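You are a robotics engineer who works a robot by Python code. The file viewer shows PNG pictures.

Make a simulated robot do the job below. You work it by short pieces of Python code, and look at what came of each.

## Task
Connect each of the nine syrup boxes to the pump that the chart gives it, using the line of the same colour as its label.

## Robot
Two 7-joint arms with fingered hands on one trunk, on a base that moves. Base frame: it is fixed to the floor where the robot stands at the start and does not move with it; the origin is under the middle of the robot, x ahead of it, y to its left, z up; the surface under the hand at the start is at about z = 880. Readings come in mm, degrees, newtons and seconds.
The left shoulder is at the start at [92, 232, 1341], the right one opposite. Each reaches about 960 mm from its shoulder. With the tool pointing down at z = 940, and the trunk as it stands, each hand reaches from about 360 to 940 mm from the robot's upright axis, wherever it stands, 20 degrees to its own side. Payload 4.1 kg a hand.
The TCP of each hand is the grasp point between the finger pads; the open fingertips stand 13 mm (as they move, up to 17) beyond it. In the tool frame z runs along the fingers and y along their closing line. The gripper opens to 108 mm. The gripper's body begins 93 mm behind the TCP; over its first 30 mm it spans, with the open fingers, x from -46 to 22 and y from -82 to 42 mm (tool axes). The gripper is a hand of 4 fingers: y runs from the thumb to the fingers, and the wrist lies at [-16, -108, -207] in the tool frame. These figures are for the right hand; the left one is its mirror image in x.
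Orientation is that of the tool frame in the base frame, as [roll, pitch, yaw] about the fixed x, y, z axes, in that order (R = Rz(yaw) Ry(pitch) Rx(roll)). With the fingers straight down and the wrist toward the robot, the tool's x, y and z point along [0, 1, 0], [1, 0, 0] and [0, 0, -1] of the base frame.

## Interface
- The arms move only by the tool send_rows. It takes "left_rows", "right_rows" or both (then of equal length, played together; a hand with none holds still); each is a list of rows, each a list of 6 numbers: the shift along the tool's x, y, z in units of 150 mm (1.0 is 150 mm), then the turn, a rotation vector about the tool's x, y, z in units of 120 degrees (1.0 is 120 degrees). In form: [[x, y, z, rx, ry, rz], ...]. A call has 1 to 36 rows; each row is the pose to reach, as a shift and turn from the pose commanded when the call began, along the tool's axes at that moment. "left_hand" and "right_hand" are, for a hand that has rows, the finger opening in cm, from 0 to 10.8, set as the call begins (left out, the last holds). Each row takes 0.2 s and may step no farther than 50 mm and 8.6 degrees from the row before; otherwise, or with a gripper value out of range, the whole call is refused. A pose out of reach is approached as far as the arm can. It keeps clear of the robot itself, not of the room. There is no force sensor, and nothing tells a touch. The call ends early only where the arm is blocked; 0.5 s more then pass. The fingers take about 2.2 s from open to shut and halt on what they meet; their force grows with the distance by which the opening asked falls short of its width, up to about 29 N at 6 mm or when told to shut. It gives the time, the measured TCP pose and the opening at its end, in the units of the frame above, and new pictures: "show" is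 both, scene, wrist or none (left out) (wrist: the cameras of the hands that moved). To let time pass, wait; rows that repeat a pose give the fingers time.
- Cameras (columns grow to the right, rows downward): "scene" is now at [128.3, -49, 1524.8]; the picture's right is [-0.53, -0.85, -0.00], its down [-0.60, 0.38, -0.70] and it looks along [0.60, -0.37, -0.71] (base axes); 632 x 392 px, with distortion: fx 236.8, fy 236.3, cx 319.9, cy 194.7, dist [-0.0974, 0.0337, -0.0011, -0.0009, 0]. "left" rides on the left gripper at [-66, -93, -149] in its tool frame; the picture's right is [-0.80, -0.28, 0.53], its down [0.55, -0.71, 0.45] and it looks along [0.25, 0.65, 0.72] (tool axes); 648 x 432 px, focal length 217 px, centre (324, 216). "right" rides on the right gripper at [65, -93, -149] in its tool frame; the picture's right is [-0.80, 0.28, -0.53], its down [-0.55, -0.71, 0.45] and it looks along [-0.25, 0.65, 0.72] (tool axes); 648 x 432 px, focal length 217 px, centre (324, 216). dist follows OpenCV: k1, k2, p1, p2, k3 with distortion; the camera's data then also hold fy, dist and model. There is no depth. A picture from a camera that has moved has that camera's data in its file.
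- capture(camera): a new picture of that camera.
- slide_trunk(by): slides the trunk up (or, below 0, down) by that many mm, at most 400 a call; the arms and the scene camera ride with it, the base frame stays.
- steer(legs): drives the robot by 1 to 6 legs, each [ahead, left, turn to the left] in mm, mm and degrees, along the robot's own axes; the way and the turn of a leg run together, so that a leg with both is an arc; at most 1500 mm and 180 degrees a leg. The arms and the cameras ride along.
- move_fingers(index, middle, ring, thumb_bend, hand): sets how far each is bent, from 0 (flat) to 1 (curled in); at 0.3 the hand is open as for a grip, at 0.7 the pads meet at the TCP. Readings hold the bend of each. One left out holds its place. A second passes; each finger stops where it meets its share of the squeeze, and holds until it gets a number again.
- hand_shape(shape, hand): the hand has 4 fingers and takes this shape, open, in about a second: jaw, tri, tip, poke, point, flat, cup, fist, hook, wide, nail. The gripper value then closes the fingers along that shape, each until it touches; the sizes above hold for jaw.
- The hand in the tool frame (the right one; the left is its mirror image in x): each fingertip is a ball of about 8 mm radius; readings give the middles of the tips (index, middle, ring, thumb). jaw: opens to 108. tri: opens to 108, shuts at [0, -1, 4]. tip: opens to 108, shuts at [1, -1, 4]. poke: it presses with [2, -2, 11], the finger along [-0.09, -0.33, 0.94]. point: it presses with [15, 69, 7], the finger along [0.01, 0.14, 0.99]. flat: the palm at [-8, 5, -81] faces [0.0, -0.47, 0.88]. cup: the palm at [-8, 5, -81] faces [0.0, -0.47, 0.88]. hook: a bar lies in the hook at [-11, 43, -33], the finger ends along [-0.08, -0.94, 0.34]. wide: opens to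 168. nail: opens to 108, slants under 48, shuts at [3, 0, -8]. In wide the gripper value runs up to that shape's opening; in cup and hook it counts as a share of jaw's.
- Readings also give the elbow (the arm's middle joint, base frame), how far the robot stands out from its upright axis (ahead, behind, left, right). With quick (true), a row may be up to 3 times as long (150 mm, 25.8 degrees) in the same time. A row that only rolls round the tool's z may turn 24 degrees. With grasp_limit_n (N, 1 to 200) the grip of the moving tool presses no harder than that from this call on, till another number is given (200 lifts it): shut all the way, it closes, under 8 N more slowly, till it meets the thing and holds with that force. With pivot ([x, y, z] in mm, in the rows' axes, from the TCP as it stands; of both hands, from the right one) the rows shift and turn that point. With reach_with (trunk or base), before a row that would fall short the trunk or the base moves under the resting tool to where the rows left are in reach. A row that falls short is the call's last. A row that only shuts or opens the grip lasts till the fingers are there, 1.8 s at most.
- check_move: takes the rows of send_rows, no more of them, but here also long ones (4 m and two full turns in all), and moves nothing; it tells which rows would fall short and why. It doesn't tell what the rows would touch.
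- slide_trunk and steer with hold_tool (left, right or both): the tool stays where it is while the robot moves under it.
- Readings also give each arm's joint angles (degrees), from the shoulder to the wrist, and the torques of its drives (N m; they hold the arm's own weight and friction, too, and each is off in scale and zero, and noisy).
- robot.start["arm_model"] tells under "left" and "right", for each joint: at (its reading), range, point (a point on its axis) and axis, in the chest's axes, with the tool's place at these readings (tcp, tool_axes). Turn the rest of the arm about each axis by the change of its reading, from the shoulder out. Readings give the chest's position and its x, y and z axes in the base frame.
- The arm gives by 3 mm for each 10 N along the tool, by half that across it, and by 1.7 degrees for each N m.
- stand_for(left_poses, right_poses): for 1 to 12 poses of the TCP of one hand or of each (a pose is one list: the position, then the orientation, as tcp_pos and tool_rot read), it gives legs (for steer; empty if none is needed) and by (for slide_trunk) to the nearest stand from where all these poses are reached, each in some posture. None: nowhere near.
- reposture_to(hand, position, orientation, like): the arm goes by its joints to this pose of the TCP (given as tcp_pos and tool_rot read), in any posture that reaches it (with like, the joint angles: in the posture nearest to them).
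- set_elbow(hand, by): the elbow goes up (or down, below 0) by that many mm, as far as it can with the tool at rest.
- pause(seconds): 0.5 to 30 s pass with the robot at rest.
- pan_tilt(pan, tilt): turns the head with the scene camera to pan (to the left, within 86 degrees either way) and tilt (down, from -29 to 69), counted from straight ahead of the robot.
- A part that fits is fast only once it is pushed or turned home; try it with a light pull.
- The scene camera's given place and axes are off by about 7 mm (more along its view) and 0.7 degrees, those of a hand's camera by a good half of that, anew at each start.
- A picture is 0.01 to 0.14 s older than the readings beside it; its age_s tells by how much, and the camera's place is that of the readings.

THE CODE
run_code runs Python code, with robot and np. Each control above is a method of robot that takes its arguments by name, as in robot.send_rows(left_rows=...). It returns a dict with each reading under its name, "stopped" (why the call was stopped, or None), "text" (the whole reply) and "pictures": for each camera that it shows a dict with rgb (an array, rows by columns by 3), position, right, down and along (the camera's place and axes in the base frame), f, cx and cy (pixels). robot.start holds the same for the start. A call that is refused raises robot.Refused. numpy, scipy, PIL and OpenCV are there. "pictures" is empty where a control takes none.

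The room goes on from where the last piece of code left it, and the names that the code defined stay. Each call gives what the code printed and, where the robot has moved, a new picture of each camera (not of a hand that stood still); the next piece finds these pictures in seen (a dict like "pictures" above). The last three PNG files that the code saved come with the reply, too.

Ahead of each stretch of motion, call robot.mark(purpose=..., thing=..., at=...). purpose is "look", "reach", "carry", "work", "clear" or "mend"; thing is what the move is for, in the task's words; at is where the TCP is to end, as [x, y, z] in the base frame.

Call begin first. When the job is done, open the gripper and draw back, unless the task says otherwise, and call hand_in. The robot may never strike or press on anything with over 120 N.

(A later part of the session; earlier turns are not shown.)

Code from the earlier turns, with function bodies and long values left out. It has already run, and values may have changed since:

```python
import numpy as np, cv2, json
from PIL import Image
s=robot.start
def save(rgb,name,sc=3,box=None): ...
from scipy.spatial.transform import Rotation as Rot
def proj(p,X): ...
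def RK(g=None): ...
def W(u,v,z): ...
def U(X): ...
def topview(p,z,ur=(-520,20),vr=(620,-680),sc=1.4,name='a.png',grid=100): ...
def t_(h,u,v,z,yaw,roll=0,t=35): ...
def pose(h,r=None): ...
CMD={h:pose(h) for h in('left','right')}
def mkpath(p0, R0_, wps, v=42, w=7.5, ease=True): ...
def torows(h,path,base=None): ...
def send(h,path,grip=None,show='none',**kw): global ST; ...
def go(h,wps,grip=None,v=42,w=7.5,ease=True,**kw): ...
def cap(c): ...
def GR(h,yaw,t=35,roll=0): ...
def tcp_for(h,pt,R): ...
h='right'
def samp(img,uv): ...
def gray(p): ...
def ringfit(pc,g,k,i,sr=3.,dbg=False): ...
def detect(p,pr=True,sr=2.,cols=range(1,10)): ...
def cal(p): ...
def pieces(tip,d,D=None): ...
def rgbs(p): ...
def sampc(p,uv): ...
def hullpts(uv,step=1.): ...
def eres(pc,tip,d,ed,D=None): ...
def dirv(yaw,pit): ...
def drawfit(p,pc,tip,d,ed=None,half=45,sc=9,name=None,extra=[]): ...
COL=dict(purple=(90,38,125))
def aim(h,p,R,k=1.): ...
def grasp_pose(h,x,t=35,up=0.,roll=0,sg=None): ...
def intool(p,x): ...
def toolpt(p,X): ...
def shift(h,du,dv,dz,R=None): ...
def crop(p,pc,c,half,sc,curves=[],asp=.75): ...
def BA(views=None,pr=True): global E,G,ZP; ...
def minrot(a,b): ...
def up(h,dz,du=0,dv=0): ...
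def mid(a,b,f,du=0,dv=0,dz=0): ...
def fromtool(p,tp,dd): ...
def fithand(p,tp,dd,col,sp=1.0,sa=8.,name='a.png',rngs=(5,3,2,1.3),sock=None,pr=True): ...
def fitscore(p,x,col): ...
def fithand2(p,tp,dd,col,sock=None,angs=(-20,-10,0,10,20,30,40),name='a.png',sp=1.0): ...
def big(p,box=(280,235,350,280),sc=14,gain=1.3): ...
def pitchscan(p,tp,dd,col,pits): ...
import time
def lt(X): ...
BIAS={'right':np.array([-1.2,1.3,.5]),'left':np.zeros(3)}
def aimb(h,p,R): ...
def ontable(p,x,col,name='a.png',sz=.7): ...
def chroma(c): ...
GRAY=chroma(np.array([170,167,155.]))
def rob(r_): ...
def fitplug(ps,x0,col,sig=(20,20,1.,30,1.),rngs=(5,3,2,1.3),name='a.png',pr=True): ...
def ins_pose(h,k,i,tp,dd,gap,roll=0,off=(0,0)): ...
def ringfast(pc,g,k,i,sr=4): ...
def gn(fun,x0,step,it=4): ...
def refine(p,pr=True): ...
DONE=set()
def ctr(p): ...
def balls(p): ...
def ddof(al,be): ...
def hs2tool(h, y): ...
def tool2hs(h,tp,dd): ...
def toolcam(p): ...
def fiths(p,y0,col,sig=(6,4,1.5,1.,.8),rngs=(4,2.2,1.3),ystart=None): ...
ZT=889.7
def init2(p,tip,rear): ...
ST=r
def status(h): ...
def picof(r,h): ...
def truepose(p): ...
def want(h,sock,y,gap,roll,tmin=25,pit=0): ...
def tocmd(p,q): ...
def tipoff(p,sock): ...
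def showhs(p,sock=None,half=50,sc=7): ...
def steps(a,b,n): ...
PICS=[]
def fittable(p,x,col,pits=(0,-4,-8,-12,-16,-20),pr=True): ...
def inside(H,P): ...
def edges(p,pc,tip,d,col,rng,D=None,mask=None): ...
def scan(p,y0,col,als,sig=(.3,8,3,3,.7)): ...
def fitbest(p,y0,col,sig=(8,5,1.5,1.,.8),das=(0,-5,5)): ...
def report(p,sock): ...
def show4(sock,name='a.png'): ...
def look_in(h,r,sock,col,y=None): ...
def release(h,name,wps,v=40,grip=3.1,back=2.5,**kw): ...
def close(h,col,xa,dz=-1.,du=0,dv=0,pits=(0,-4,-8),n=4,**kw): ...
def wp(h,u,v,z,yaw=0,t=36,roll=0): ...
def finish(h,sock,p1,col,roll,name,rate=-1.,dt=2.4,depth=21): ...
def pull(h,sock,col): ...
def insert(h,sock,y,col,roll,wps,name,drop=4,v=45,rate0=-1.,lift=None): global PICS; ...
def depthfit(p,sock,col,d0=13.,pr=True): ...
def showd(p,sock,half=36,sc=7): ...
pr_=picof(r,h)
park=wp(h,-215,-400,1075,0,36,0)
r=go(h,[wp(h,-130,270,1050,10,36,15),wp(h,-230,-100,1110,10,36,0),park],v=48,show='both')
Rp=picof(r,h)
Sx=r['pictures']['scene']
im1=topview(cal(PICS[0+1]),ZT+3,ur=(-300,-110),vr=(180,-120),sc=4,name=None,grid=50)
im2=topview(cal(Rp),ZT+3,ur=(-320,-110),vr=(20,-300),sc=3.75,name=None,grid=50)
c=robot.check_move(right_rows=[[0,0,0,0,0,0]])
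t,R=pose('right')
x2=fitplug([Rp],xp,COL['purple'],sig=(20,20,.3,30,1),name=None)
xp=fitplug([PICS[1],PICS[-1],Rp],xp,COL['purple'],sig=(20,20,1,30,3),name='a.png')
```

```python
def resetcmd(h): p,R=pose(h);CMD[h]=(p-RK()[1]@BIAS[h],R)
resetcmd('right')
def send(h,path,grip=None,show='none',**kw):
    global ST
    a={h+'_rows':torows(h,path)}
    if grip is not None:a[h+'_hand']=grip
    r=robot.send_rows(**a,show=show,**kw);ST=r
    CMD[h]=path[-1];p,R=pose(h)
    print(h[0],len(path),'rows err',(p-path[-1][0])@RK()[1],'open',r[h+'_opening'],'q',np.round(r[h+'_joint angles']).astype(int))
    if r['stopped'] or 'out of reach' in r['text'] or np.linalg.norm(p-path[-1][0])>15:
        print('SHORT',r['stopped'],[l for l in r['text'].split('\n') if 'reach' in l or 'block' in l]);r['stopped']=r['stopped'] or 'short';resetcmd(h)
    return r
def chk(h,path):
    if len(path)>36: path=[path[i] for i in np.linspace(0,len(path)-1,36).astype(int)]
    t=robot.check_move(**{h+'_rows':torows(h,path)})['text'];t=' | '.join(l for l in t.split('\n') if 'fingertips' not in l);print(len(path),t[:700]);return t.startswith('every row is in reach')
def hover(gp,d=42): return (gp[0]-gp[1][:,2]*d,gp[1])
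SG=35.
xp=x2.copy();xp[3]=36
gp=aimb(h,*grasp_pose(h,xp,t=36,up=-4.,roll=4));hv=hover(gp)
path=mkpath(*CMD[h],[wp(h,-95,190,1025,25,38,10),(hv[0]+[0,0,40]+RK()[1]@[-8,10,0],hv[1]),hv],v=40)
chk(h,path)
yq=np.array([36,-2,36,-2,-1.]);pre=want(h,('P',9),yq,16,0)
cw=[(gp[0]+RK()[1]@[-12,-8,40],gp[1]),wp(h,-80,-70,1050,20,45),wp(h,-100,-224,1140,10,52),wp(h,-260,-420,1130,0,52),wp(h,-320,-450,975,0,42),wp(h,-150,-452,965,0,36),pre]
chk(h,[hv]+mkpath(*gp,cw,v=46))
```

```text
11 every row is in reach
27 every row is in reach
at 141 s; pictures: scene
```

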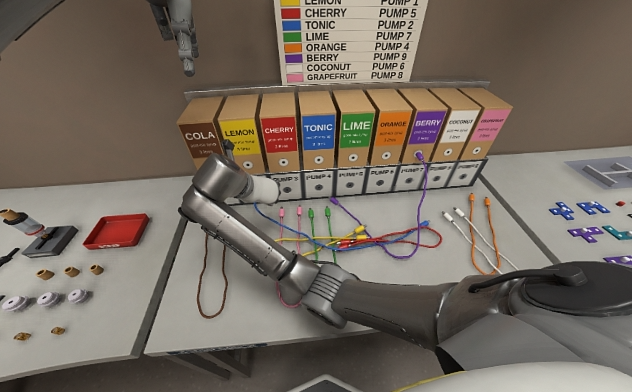

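```python
def descend(h,xp,col,t=36,roll=4,p=None,pits=(0,-4,-8,4),press=4.,yaw=None,sg=None):
    refine(p);x=fitplug([p],xp,col,sig=(20,20,.5,30,1),rngs=(6,4,2.5,1.3),name=None);x=fittable(p,x,col,pits=pits);print('plug',x,'score',round(fitscore(p,x,col)))
    im0=drawfit(p,cal(p),W(*x[:3]),dirv(*x[3:]),half=44,sc=7)
    if fitscore(p,x,col)<35: Image.fromarray(im0).save('a.png');return None,x
    R=GR(h,x[3] if yaw is None else yaw,t,roll);pt=W(*x[:3])-dirv(*x[3:5])*(SG if sg is None else sg);pt[2]=ZT-press
    q=tocmd(p,(tcp_for(h,pt,R),R));a=(q[0]-q[1][:,2]*20,q[1])
    r=send(h,mkpath(*CMD[h],[a,q],v=14),show='wrist');status(h)
    pa=picof(r,h);refine(pa,False);xa=fittable(pa,x,col,pits=pits);print('plug',xa,'in hand',tool2hs(h,*intool(pa,xa)))
    Image.fromarray(np.hstack([im0,drawfit(pa,cal(pa),W(*xa[:3]),dirv(*xa[3:]),half=44,sc=7,extra=balls(pa))])).save('a.png');return pa,xa
robot.mark(purpose='reach',thing='purple line',at=list(map(float,gp[0])))
r=send(h,path,grip=2.9,show='wrist');ph=picof(r,h)
if not r['stopped']: Ra,xa=descend(h,xp,COL['purple'],p=ph)
```

```text
r 11 rows err [ 1.2 -1.4  2.6] open 28.4 q [ 12  23 -21 108 -13 -82 110]
sockets P4 P5 P7 P8 B5 v [0.33, -0.49, -1.66, 0.07, -0.01, -0.05]
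plug [ -0.9  75.4 889.9  37.1   0.7] med 0.11 n 108
[(0, 87), (-4, 85), (-8, 80), (4, 90)]
plug [ -1.8  75.7 892.5  37.7   4. ] score 90
r 6 rows err [ 1.  -2.6  9.4] open 28.6 q [ 13  22 -23 100 -14 -76 111]
pinch [-29.   53.1 890.8] [[1.4, 19.7, 3.8], [-9.4, -4.2, -51.0], [-27.4, -7.1, -59.8], [-1.5, -22.9, 2.4]] [5.89, 3.22, -0.11, 3.82, 0.99, -0.17, -0.12] t 147.9
[(0, 88), (-4, 72), (-8, 59), (4, 88)]
plug [ -1.8  75.8 892.5  37.9   4. ] in hand [32.3 -0.5 36.  -3.3 -1.7]
at 148 s; pictures: scene, right, a.png
```

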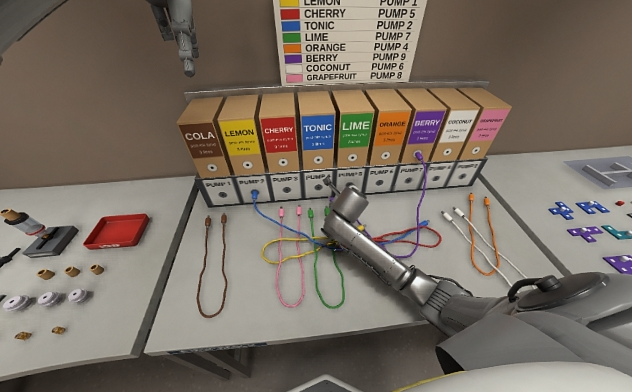

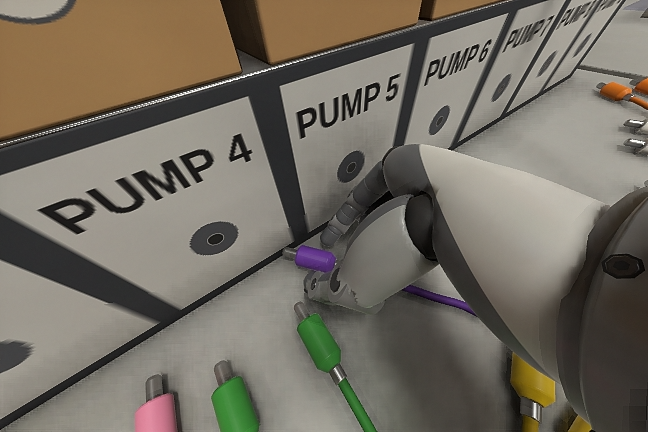

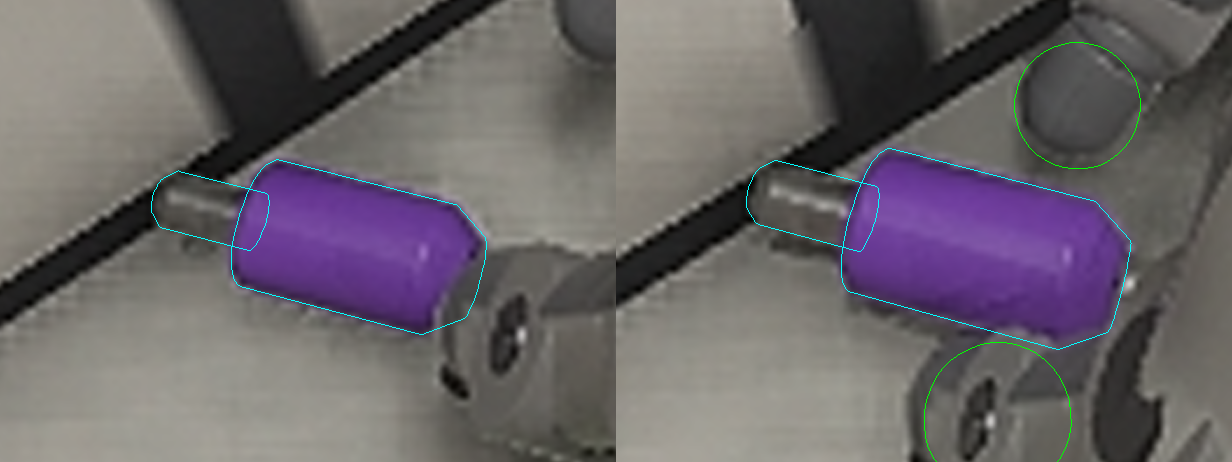

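```python
def look_in(h,r,sock,col,d0):
    p=picof(r,h);refine(p,False);d=depthfit(p,sock,col,d0);p['insock']=True;PICS.append(p);print('   torq',r[h+'_joint torques']);return p,d
def show4(sock,name='a.png',n=6):
    ims=[showd(p,sock,half=40,sc=6) if p.get('insock') else showhs(p,sock,half=40,sc=6) for p in PICS[-n:]]
    while len(ims)%3: ims.append(ims[-1]*0)
    Image.fromarray(np.vstack([np.hstack(ims[k:k+3]) for k in range(0,len(ims),3)])).save(name)
def finish(h,sock,p1,col,roll,name,rate=-.6,dt=2.4):
    y2=p1['y'];yq=y2+[rate*dt,0,0,0,0];q=tocmd(p1,want(h,sock,yq,6,roll))
    r=send(h,mkpath(*CMD[h],[q],v=6,w=4,ease=False),show='wrist');p2=picof(r,h);refine(p2)
    y3=fitbest(p2,yq,col,sig=(4,3,2,1,1),das=(-3,3));PICS.append(p2);report(p2,sock)
    rate=np.clip(.6*rate+.4*(y3[0]-y2[0])/(p2['t']-p1['t']),-3,0.5)
    if r['stopped'] or p2['score']<30 or np.abs(tipoff(p2,sock)[0][1:]).max()>5: return False
    return pushin(h,sock,p2,y3+[rate*1.6,0,0,0,0],col,roll,name)
def pushin(h,sock,p2,yq,col,roll,name):
    f=lambda g:tocmd(p2,want(h,sock,yq,g,roll))
    robot.mark(purpose='work',thing=name,at=list(map(float,f(-14.5)[0])))
    r=send(h,[f(3.5),f(1),f(-2),f(-6),f(-10)],show='wrist');DONE.add(sock);p3,d=look_in(h,r,sock,col,(1,7))
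    if d<4.5 or p3['dscore']<22: DONE.discard(sock);return False
    return home(h,sock,col,d)
def home(h,sock,col,d):
    r=send(h,steps(CMD[h],shift(h,14.5-d+7,0,0),3),show='wrist');p4,d=look_in(h,r,sock,col,13)
    if d<13.2: return False
    return pull(h,sock,col)
def pull(h,sock,col):
    e=((pose(h)[0]-CMD[h][0])@RK()[1])[0]-FREE[h]
    b=min(e,-2)-3
    r=send(h,[shift(h,b*.6,0,0),shift(h,b,0,0)],show='wrist');p,d=look_in(h,r,sock,col,13);return d>13.1
FREE={'right':0.,'left':0.}
def insert(h,sock,y,col,roll,wps,name,drop=2,v=46,rate0=-.6,lift=None):
    global PICS
    PICS=[];yq=y-[drop,0,0,0,0];pre=aimb(h,*want(h,sock,yq,16,roll))
    robot.mark(purpose='carry',thing=name,at=list(map(float,pre[0])))
    if lift is not None:
        r=go(h,[lift],v=22,ease=False,show='wrist');p0=picof(r,h);y=fitbest(p0,y,col,sig=(3,4,2,1.5,1.5),das=(0,));PICS.append(p0);report(p0,sock)
        if p0['score']<30 or y[4]<-2.8: return False
        yq=y-[drop,0,0,0,0];pre=aimb(h,*want(h,sock,yq,16,roll))
    r=go(h,wps+[pre],v=v,show='wrist');p1=picof(r,h);refine(p1);FREE[h]=((pose(h)[0]-CMD[h][0])@RK()[1])[0]*.5+BIAS[h][0]*.5
    y2=fitbest(p1,yq,col,sig=(7,6,3,1.5,1.2));PICS.append(p1);report(p1,sock)
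    if r['stopped'] or p1['score']<35: return False
    return finish(h,sock,p1,col,roll,name,rate0)
BIAS['right']=np.array([.8,-1.2,2.2])
xa=fittable(Ra,xa,COL['purple'],pits=(0,))
Rb,y=close(h,COL['purple'],xa,dz=.5,du=.8,dv=.6,pits=(0,))
if y[4]>-2.6 and ST['right_opening']>7:
    ok=insert(h,('P',9),y,COL['purple'],0,cw[1:-1],'purple line to PUMP 9',lift=shift(h,-12,-8,44));print(ok);show4(('P',9))
```

```text
[(0, 87)]
r 4 rows err [ 1.9 -4.1  7.7] open 12.3 q [ 13  22 -23 100 -14 -75 111]
pinch [-27.3  52.2 889.6] [[1.9, 11.5, 4.7], [-9.4, -4.2, -51.0], [-27.4, -7.1, -59.8], [-1.0, -21.0, 3.2]] [5.55, 1.86, -0.67, 4.76, 1.26, -0.51, -0.31] t 151.5
sockets P4 P5 P6 P7 P8 v [-0.59, -0.92, 0.39, 0.07, -0.05, -0.07]
[(0, 49)]
table fit [ -2.7  77.1 889.7  42.9   0.1] [36.8 -5.2 33.8 -4.  -0.6]
free fit [37.1 -4.7 34.2 -3.6 -1.3] [(50, np.float64(37.1))]
r 3 rows err [0.5 1.2 1.6] open 9.1 q [ 13  22 -21 107 -12 -82 108]
t 153.6 y [37.6 -6.2 34.8 -1.4 -1.4] score [(43, np.float64(37.6))] tip off [-15.7 521.6 -16. ] [44.1 -1.1]
r 25 rows err [1.9 0.2 1.8] open 7.5 q [  8  33  23  85 -12 -74 104]
sockets P9 B9 v [-0.12, -0.46, 0.44, 0.06, 0.01, 0.0]
t 159.6 y [28.3 -5.8 32.6 -1.5 -1.4] score [(31, np.float64(37.3)), (35, np.float64(28.3)), (27, np.float64(43.4))] tip off [-17.    0.6   4.1] [-0.1  7.6]
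r 3 rows err [-1.4 -1.8  2.4] open 10.1 q [ 13  36  21  80  -9 -81  98]
sockets P9 B9 v [0.04, -0.06, 0.65, 0.02, -0.02, 0.03]
t 161.5 y [23.5 -2.6 34.4 -3.7 -2.9] score [(44, np.float64(23.5)), (42, np.float64(23.8))] tip off [-7.3 -1.8  0.5] [-3.6  3.2]
r 5 rows err [-7.  -1.3  2.8] open 10.1 q [ 14  38  19  76  -6 -80  95]
   depth ('P', 9) [ 0.9 -1.3  0.4 -5.9  3.7] sd 0.2 score 34
   torq [14.86, 15.48, 2.09, 10.33, -0.64, 4.34, 0.72]
False
at 164 s; pictures: scene, right, a.png
```

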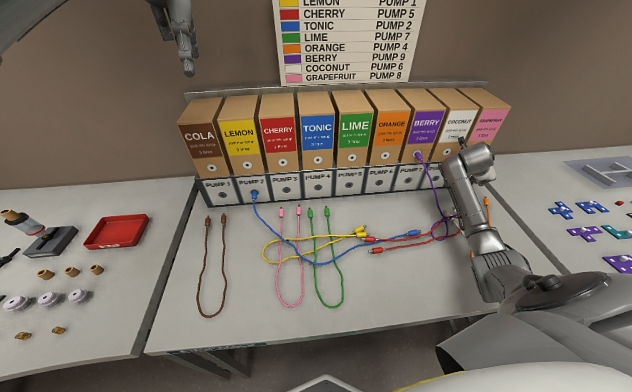

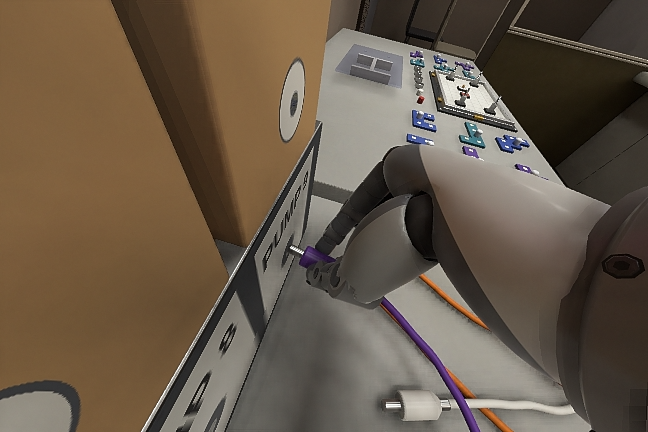

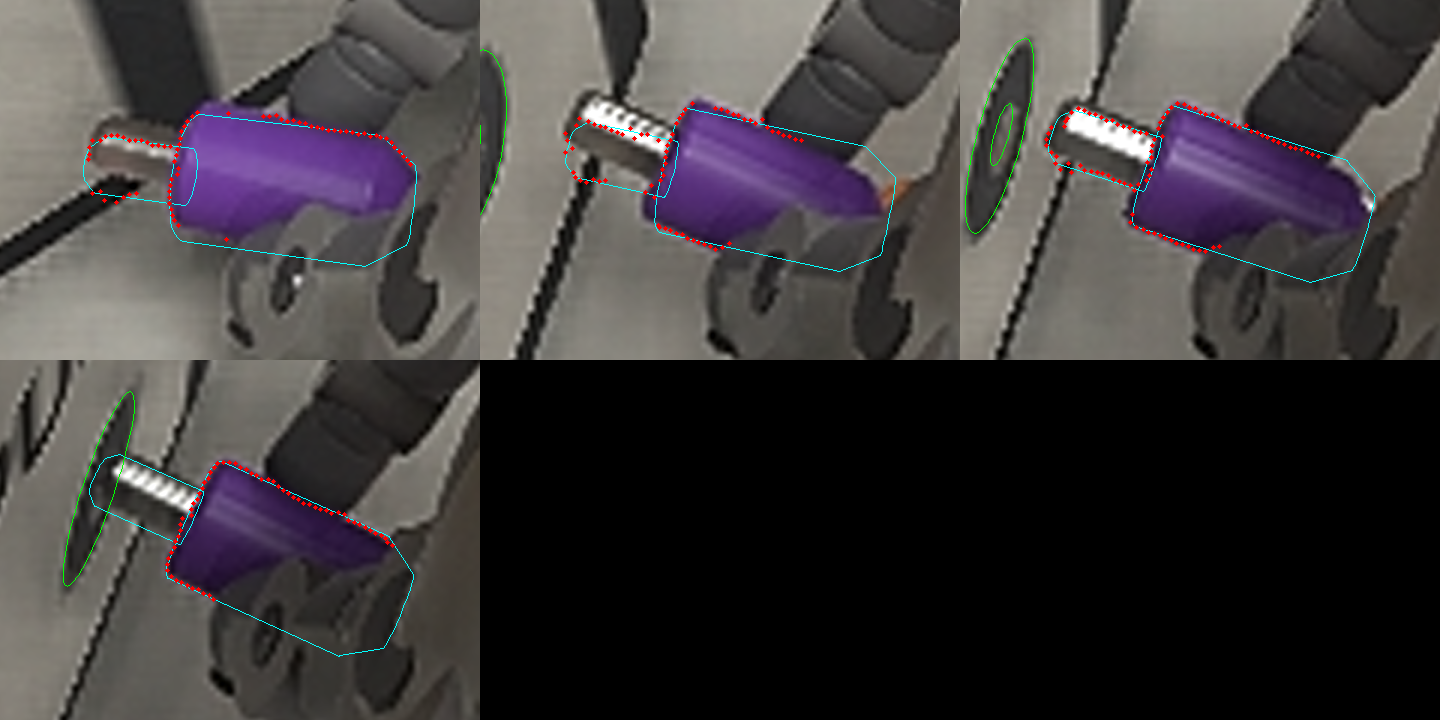

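```python
def colprob(p,col,box):
    im=p['rgb'][box[1]:box[3],box[0]:box[2]].astype(np.float32)
    if col is None:
        g=im.mean(2);return np.clip((g-p.get('wthr',120))/40+.5,0,1)
    u=chroma(np.array(col,float))-GRAY;c=chroma(im)-GRAY;a=(c@u)/(u@u);off=np.linalg.norm(c-a[...,None]*u,axis=2)/np.linalg.norm(u)
    return np.clip((a-.25)/.5,0,1)*np.clip((.6-off)/.25,0,1)
def coarse(p,y0,col,als,bes,sh=6,top=3):
    h=p['cam'];pc=toolcam(p);c=np.round(proj(pc,[0,0,4])).astype(int);box=(c[0]-55,c[1]-45,c[0]+55,c[1]+45);K=3
    Pm=cv2.resize(colprob(p,col,box),None,fx=K,fy=K,interpolation=cv2.INTER_LINEAR)
    S=np.stack(np.meshgrid(np.arange(-sh*K,sh*K+1,2),np.arange(-sh*K,sh*K+1,2)),-1).reshape(-1,2);out=[]
    for a in als:
        for b in bes:
            y=np.r_[a,b,y0[2:]];tp,dd=hs2tool(h,y);P,N,H=hullpts(proj(pc,pieces(tp,dd)[0]),1.5)
            ax=proj(pc,tp)-proj(pc,tp-dd*40);ax/=np.linalg.norm(ax);k=N@ax>-.8;P=P[k];N=N[k]
            I=lambda Q:np.round((Q-box[:2]+.5)*K-.5).astype(int)[None]+S[:,None]
            i,o=I(P-N*1.1),I(P+N*1.1)
            sc=(Pm[i[...,1],i[...,0]]-1.5*Pm[o[...,1],o[...,0]]).sum(1)-.02*(S**2).sum(1)/K**2
            j=sc.argmax();out.append((sc[j],y,S[j]/K))
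    out.sort(key=lambda a:-a[0]);res_=[]
    for sc,y,d in out:
        if any(abs(y[0]-q[0])<4 for q in res_): continue
        f=lambda y:proj(pc,hs2tool(h,y)[0]-hs2tool(h,y)[1]*28)
        J=np.stack([f(y+np.eye(5)[k])-f(y) for k in(2,3)],1);y=y.copy();y[2:4]+=np.linalg.solve(J,d);res_.append(y)
        if len(res_)>=top: break
    return res_
_edges2=edges
def edges(p,pc,tip,d,col,rng,D=None,mask=None):
    out=_edges2(p,pc,tip,d,col,rng,D)
    if 'sat' not in p: p['sat']=cv2.dilate((p['rgb'].min(2)>228).astype(np.uint8),np.ones((3,3),np.uint8))>0
    e,N=out[1]
    if len(e):
        q=np.round(e-N*.7).astype(int);ok=~p['sat'][np.clip(q[:,1],0,431 if p['cam']!='scene' else 391),np.clip(q[:,0],0,631)];out[1]=(e[ok],N[ok])
    return out
def fitglobal(p,y0,col,sig=(8,8,3,2,1.2),da=(-20,10),db=12):
    als=np.arange(max(5,y0[0]+da[0]),y0[0]+da[1]+.1,4);bes=np.arange(y0[1]-db,y0[1]+db+.1,3);out=[]
    for ys in coarse(p,y0,col,als,bes):
        y=fiths(p,y0,col,sig,ystart=ys,rngs=(2,1.3));out.append((p['score'],y,p['ed'],p['sd']))
    b=max(out,key=lambda a:a[0]);p['score'],p['y'],p['ed'],p['sd']=b;p['alts']=[(int(round(o[0])),float(round(o[1][0],1))) for o in out];return p['y']
y=np.array([37,-3,35,-3,-1.])
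for p in PICS:
    t0=time.time();p['insock']=False;y=fitglobal(p,y,COL['purple']);report(p,('P',9));print(round(time.time()-t0,2),p['tips'][[0,3]].tolist())
show4(('P',9));Image.fromarray(np.hstack([big(p,(276,230,340,280),14,1.6) for p in PICS[2:]])).save('b.png')
```

```text
t 153.6 y [35.4 -0.5 34.6 -1.7 -1.1] score [(83, 35.4), (82, 35.8), (74, 39.0)] tip off [-13.7 519.1 -14.6] [38.2  0.8]
0.48 [[0.8, 8.7, 5.0], [-0.7, -18.6, 2.7]]
t 159.6 y [18.5  2.9 33.  -4.6 -0.3] score [(82, 12.4), (83, 18.5), (80, 19.6)] tip off [-17.9  -1.1  10.7] [-9.  17.4]
0.45 [[1.8, 10.0, 4.9], [-0.3, -17.3, 2.2]]
t 161.5 y [19.3  0.9 34.4 -6.5 -0.5] score [(75, 10.9), (80, 19.5), (80, 19.3)] tip off [-7.5 -1.   5.5] [-7.   7.5]
0.42 [[1.1, 9.9, 5.3], [-0.3, -17.3, 2.2]]
t 163.4 y [26.5  9.9 30.6 -7.  -1.7] score [(60, 17.9), (62, 26.5), (60, 25.3)] tip off [-0.5 -2.9 -0.2] [-12.5  -2.2]
0.38 [[1.2, 8.5, 4.2], [-0.3, -17.3, 2.2]]
at 164 s; pictures: a.png, b.png
```

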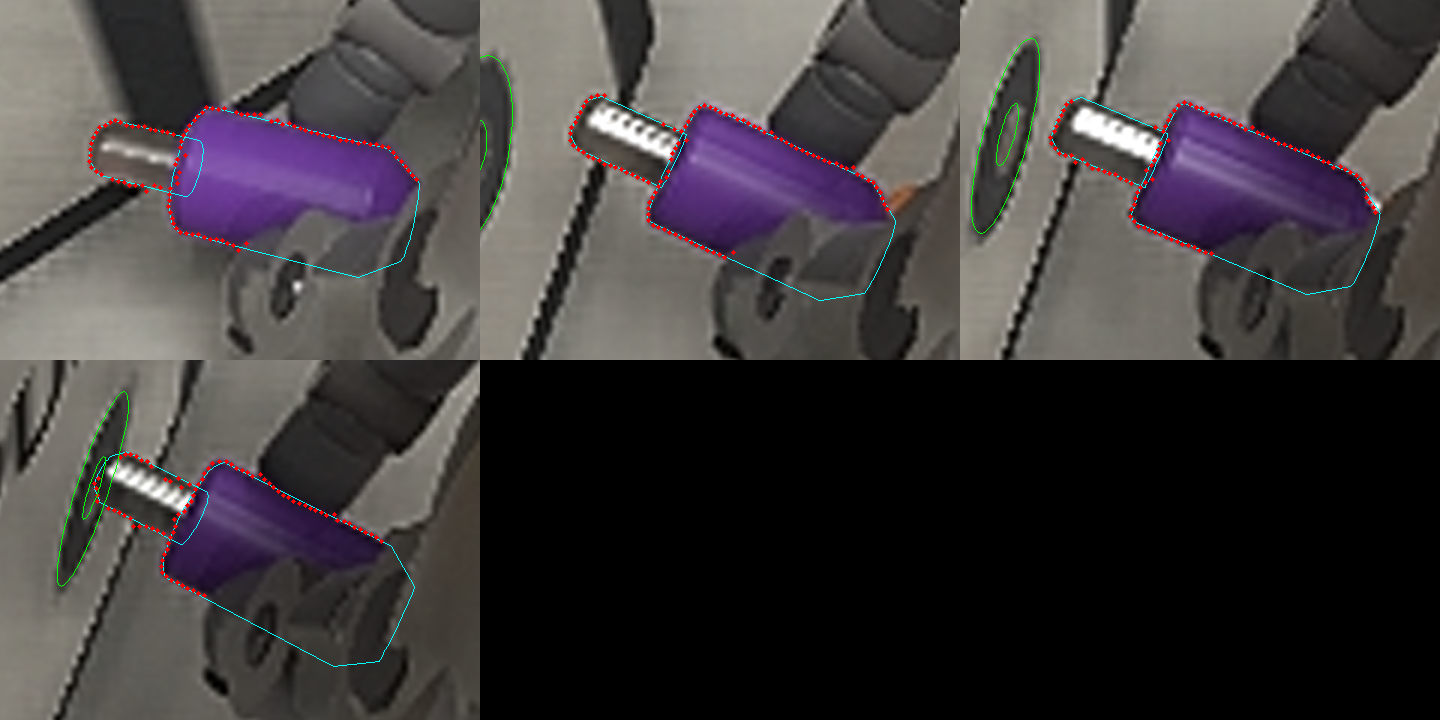

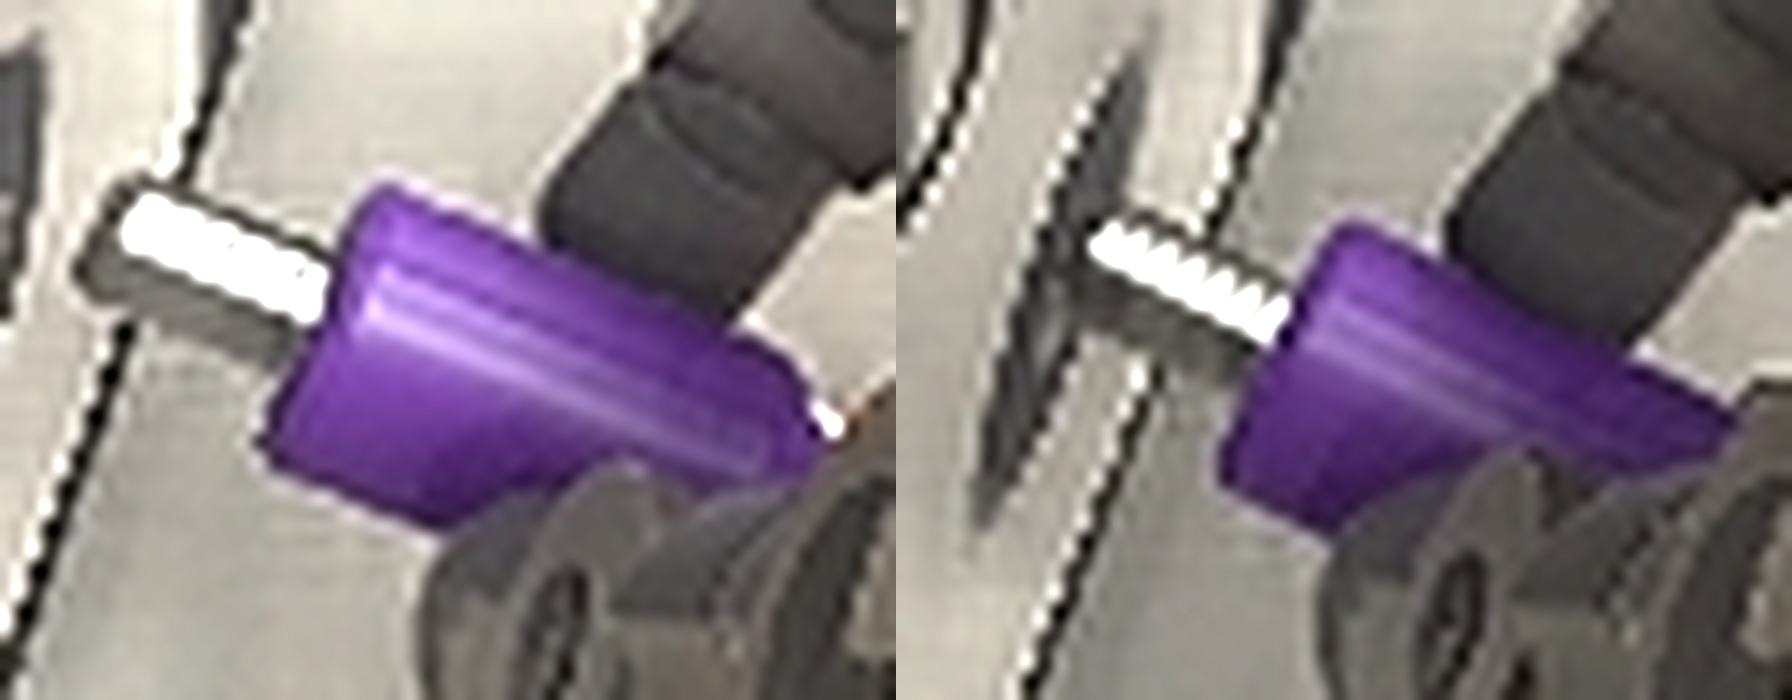

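```python
def retilt(h,q,da,du=0,dv=0,dz=0,pv=np.array([0,-4.,4])):
    sg=1 if h=='right' else -1;R2=q[1]@Rot.from_rotvec([0,np.radians(da)*sg,0]).as_matrix()
    return (q[0]+q[1]@pv-R2@pv+RK()[1]@np.array([du,dv,dz],float),R2)
print(np.degrees(np.arcsin((RK()[1].T@retilt(h,CMD[h],17)[1])[0,2])))
def finish(h,sock,p1,col,roll,name,rate=-.6,dt=2.4):
    y2=p1['y'];yq=y2+[rate*dt,0,0,0,0];q=tocmd(p1,want(h,sock,yq,6,roll))
    r=send(h,mkpath(*CMD[h],[q],v=6,w=4,ease=False),show='wrist');p2=picof(r,h);refine(p2)
    y3=fitglobal(p2,yq,col,sig=(4,3,2,1.5,1),da=(-8,8),db=6);PICS.append(p2);report(p2,sock)
    rate=np.clip(.6*rate+.4*(y3[0]-y2[0])/(p2['t']-p1['t']),-2.5,0.5)
    if r['stopped'] or p2['score']<50 or np.abs(tipoff(p2,sock)[0][1:]).max()>4 or y3[0]<25: return False
    return pushin(h,sock,p2,y3+[rate*1.6,0,0,0,0],col,roll,name)
sock=('P',9);col=COL['purple']
c0=shift(h,-3.5,0,0);c1=retilt(h,c0,17,dz=4,dv=-2);c2=(c1[0]+RK()[1]@[-10,0,-3],c1[1])
robot.mark(purpose='mend',thing='purple line to PUMP 9',at=list(map(float,c2[0])))
r=send(h,[c0]+[retilt(h,c0,17*k/6,dz=4*k/6,dv=-2*k/6) for k in range(1,7)]+[c1,c2],show='wrist');p1=picof(r,h);refine(p1)
fitglobal(p1,np.array([36,4,31,-6,-1.]),col,sig=(12,8,4,2,1.2),da=(-24,16));PICS.append(p1);report(p1,sock);show4(sock,n=3)
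```

```text
41.733326965998614
r 9 rows err [ 2.1 -1.1  3.8] open 0.1 q [  6  33  24  84 -11 -65 105]
sockets P9 B9 v [-0.16, -0.44, 0.13, 0.03, -0.01, 0.01]
t 167.4 y [37.1 -0.3 31.9 -5.5 -0.9] score [(6, 38.5), (6, 36.9), (7, 37.1)] tip off [-2.4 -0.6  5.5] [-2.3  4.8]
at 168 s; pictures: scene, right, a.png
```

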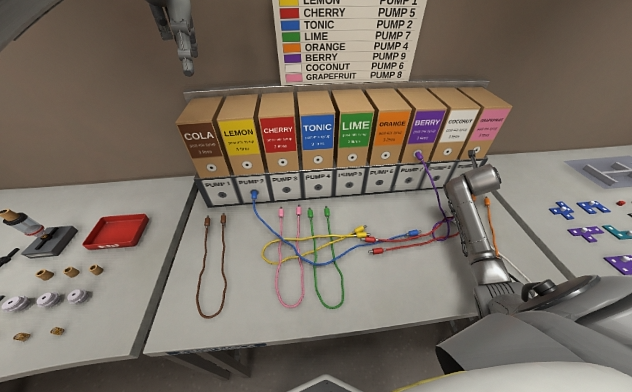

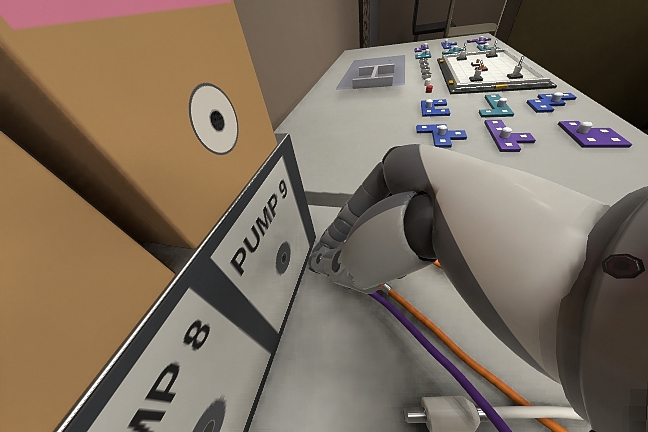

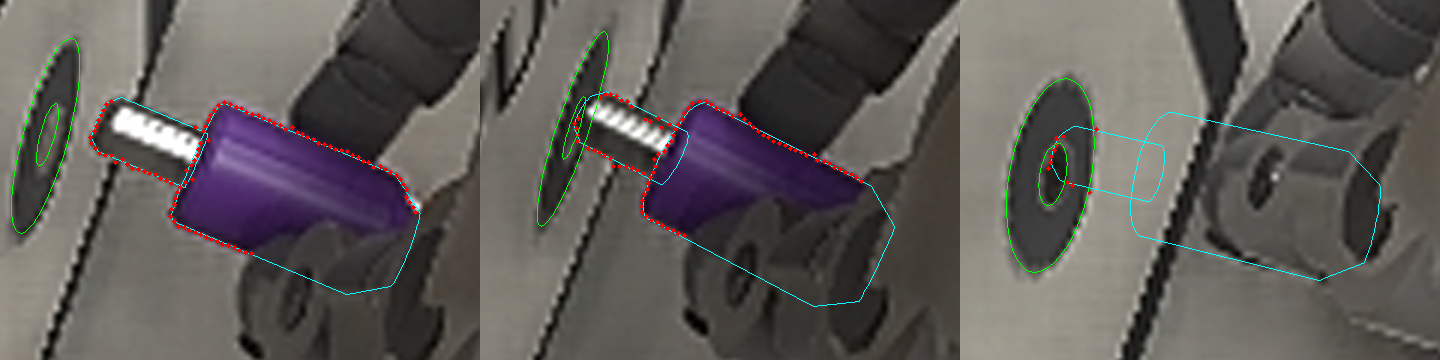

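```python
q=wp(h,-105,-440,975,-10,36,4)
robot.mark(purpose='mend',thing='purple line',at=list(map(float,q[0])))
r=go(h,[q],grip=3.0,v=20,show='wrist');ph=picof(r,h);refine(ph)
Sx=cap('scene');refine(Sx)
save(ph['rgb'],'a.png',5,(220,160,480,400));topview(cal(Sx),ZT,name='b.png');
```

```text
r 6 rows err [ 0.9 -0.2  1.9] open 28.6 q [  4  31  28  99  -9 -85 103]
sockets P8 P9 B9 v [-0.99, -0.08, -0.62, -0.0, -0.08, 0.02]
sockets P1 P3 P4 P5 P6 P7 P8 B1 B2 B3 B4 B5 B6 B8 B9 v [-0.01, -0.03, 0.14, 0.02, 0.01, -0.02]
at 171 s; pictures: scene, right, a.png, b.png
```

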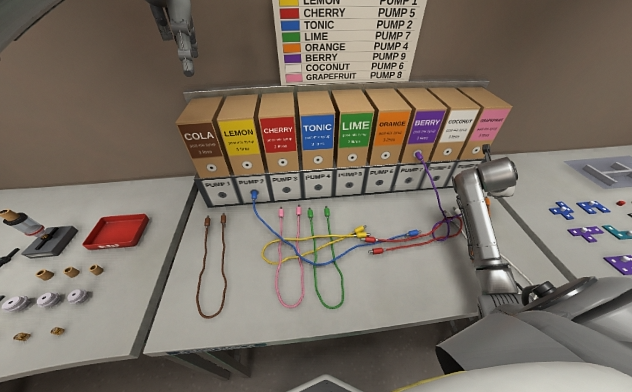

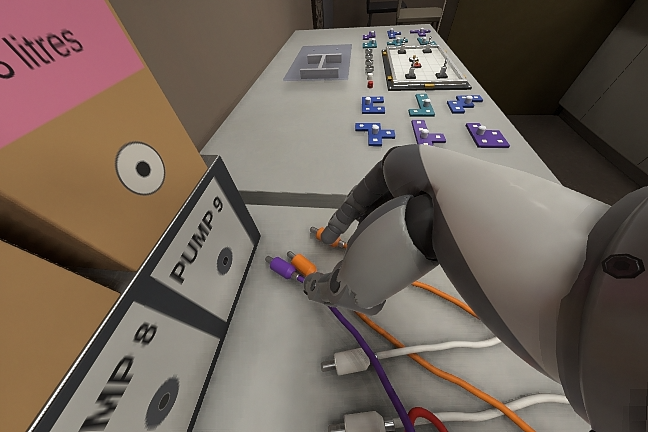

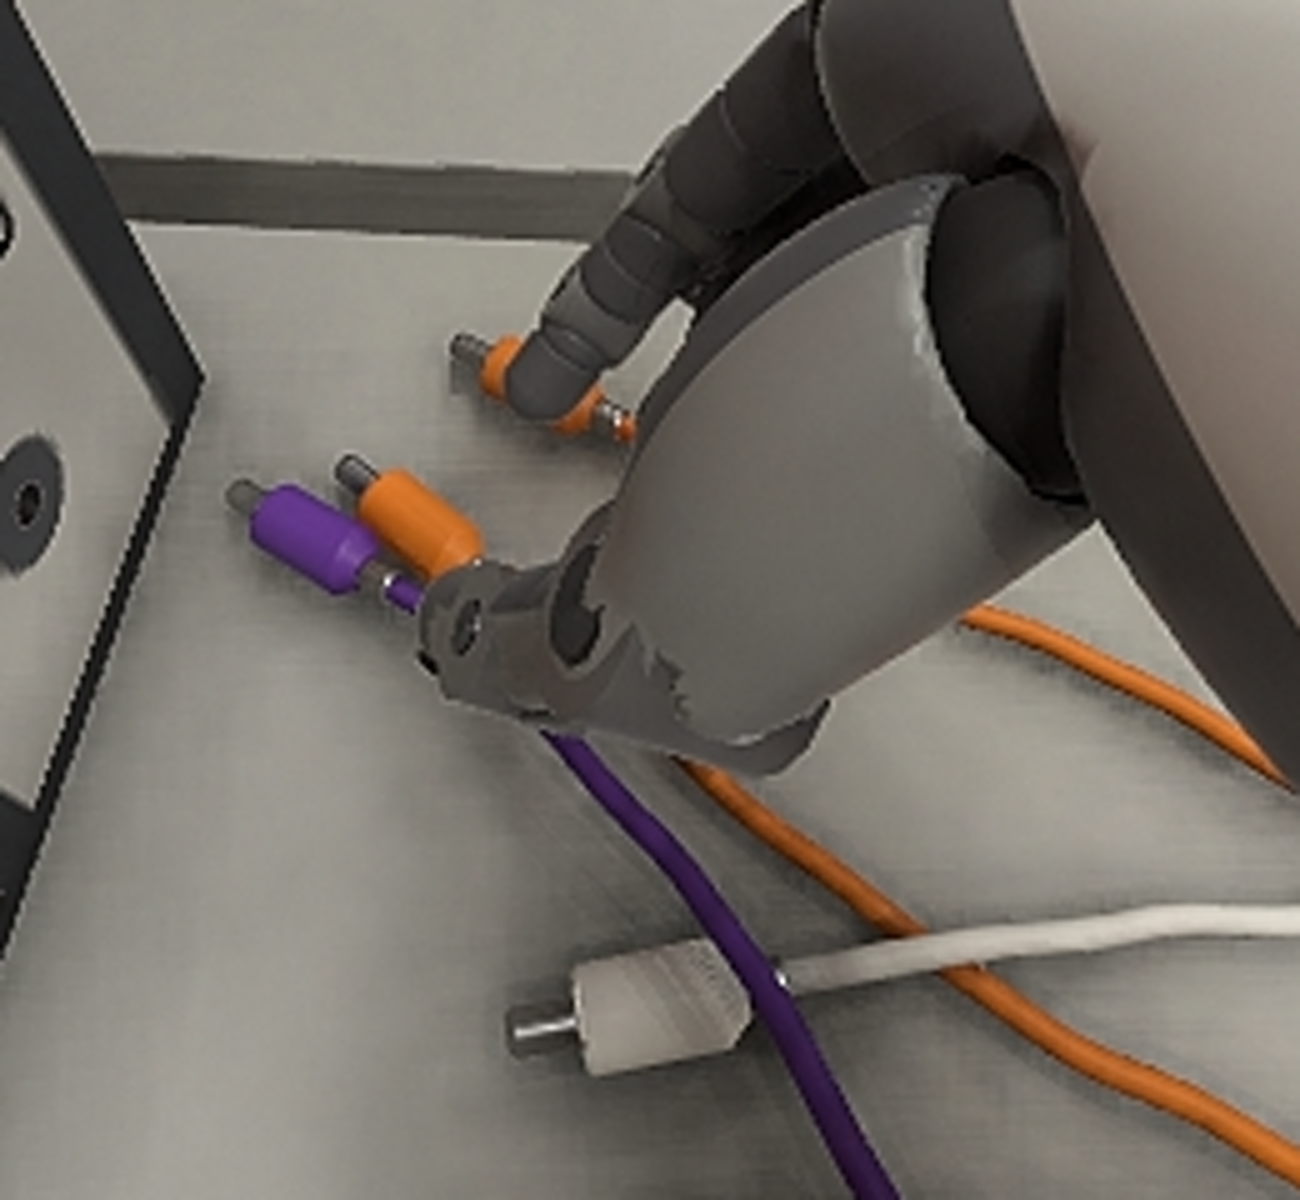

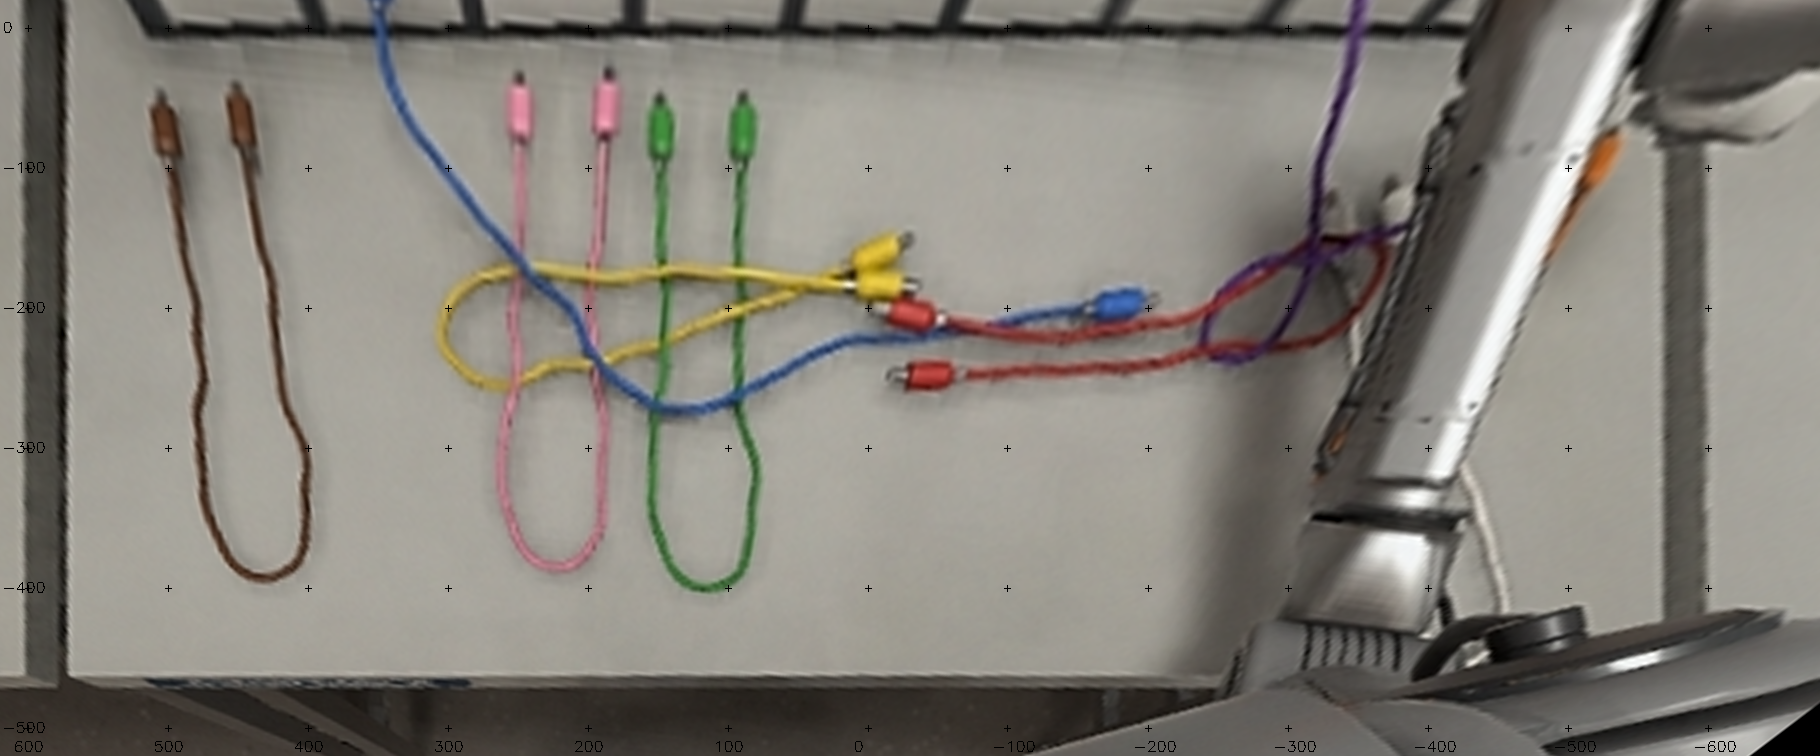

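```python
def c5(u,v,o=(220,160),k=5): return (o[0]+(u+.5)/k-.5,o[1]+(v+.5)/k-.5)
xp=fitplug([ph],init2(ph,c5(232,490),c5(388,580)),COL['purple'],sig=(20,20,.5,30,1),name=None);xp=fittable(ph,xp,COL['purple'],pits=(0,-4,-8,-12))
xo=fitplug([ph],init2(ph,c5(342,463),c5(480,575)),COL['orange'],sig=(20,20,.5,30,1),name=None);xo=fittable(ph,xo,COL['orange'],pits=(0,-4))
print(xp,xo)
def rel(xa,X):
    d=dirv(xa[3],0);l=np.array([-d[1],d[0],0]);e=X-W(*xa[:3]);return np.array([-e@d,e@l])
print([rel(xp,W(*xo[:3])-dirv(*xo[3:])*s_) for s_ in(0,14.5,41)])
Image.fromarray(np.hstack([drawfit(ph,cal(ph),W(*x[:3]),dirv(*x[3:]),half=36,sc=8) for x in(xp,xo)])).save('a.png')
```

```text
plug [ -20.4 -480.9  889.6  -26.4   -0.9] med 0.07 n 81
[(0, 70), (-4, 74), (-8, 70), (-12, 63)]
plug [ -48.1 -490.2  889.6  -34.3    0.2] med 0.09 n 79
[(0, 67), (-4, 59)]
[ -20.5 -481.   888.7  -26.9   -4. ] [ -48.2 -490.1  889.7  -34.3    0. ]
[array([ 20.6, -20.7]), array([ 35. , -18.8]), array([ 61.3, -15.4])]
at 171 s; pictures: a.png
```

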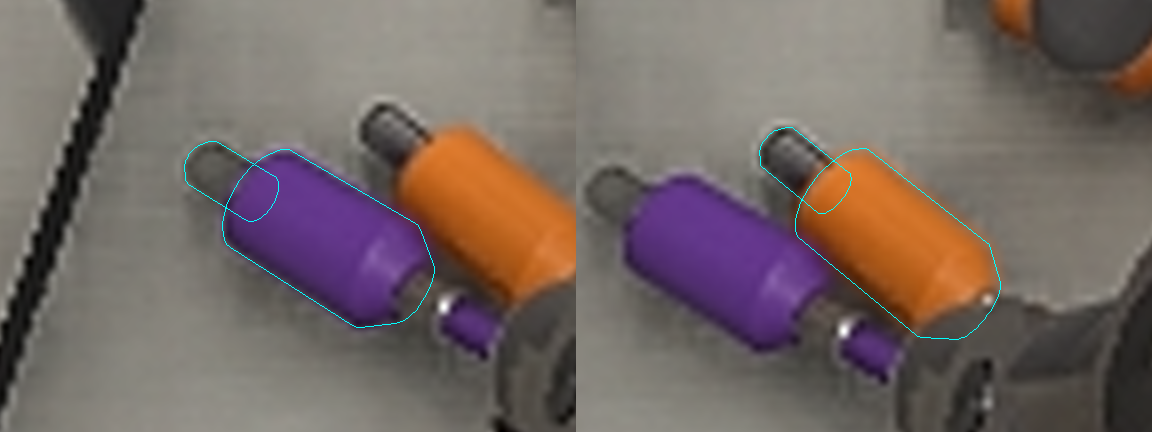

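```python
def plugpt(x,s_,lat,z):
    d=dirv(x[3],0);l=np.array([-d[1],d[0],0]);X=W(*x[:3])-d*s_+l*lat;X[2]=z;return X
def idxpose(h,X,yaw,t=36,roll=4,k=0):
    R=GR(h,yaw,t,roll);return (X-R@np.array(ST[h+'_fingertips'][k]),R)
a=tocmd(ph,idxpose(h,plugpt(xp,6,-17.5,892.5),-14));b=tocmd(ph,idxpose(h,plugpt(xp,20,-17.5,891.5),-20));c=tocmd(ph,idxpose(h,plugpt(xp,36,-19.5,891),-27))
path=mkpath(*CMD[h],[(a[0]+RK()[1]@[-6,0,28],a[1]),a],v=18)+mkpath(*a,[b,c],v=7)
robot.mark(purpose='reach',thing='purple line',at=list(map(float,c[0])))
r=send(h,path,show='wrist');status(h)
pa=picof(r,h);refine(pa)
y=fitglobal(pa,np.array([37,0,35,2,-1.]),COL['purple'],sig=(4,10,6,5,1),da=(-4,8));xa=fittable(pa,fromtool(pa,*hs2tool(h,y)),COL['purple'],pits=(0,-4,-8));print(xa,tool2hs(h,*intool(pa,xa)))
Image.fromarray(drawfit(pa,cal(pa),W(*xa[:3]),dirv(*xa[3:]),half=60,sc=7,extra=balls(pa))).save('a.png')
```

```text
r 15 rows err [-0.2  1.   2.9] open 30.5 q [ 14  29  24  71 -23 -78 122]
pinch [ -54.  -459.9  893.6] [[-0.9, 21.2, 4.3], [-10.3, -4.2, -51.2], [-26.4, -7.9, -59.4], [-1.8, -23.9, 2.5]] [8.48, 12.32, 1.36, 8.28, -1.05, 0.16, 0.09] t 175.0
sockets P9 v [0.71, -1.25, 0.54, 0.07, 0.05, 0.02]
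[(0, 98), (-4, 88), (-8, 78)]
[ -22.8 -483.1  889.7  -30.4    0. ] [36.   3.6 38.8  1.3 -4.2]
at 175 s; pictures: scene, right, a.png
```

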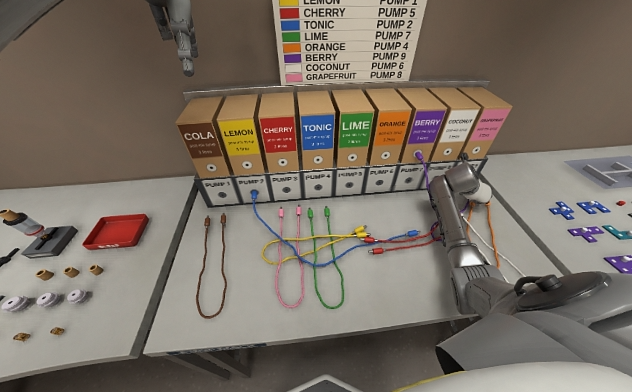

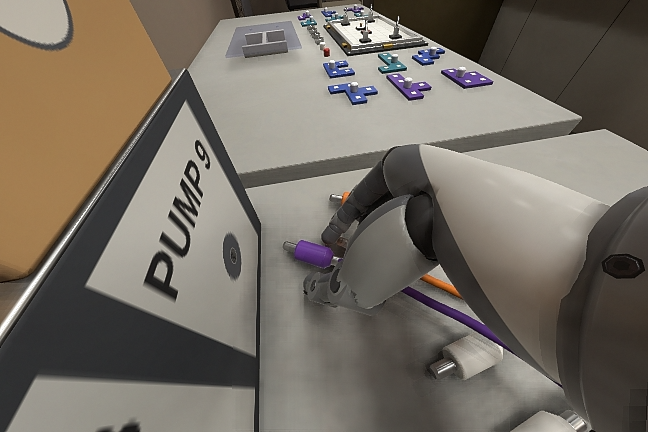

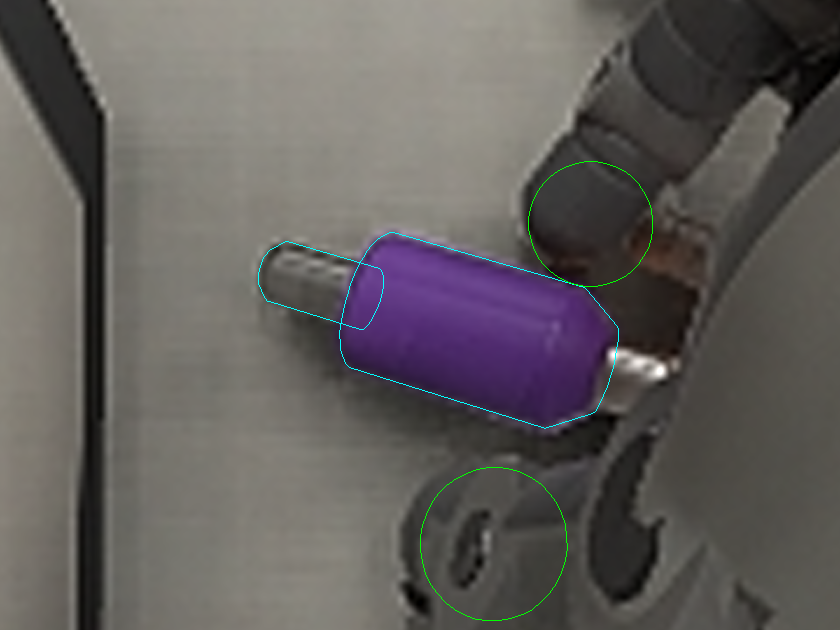

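```python
im=pa['rgb'][215:285,300:380].astype(float);im=(255*(im/255)**.55).astype(np.uint8)
Image.fromarray(cv2.resize(im,None,fx=12,fy=12,interpolation=cv2.INTER_CUBIC)).save('a.png')
```

```text
at 175 s; pictures: a.png
```

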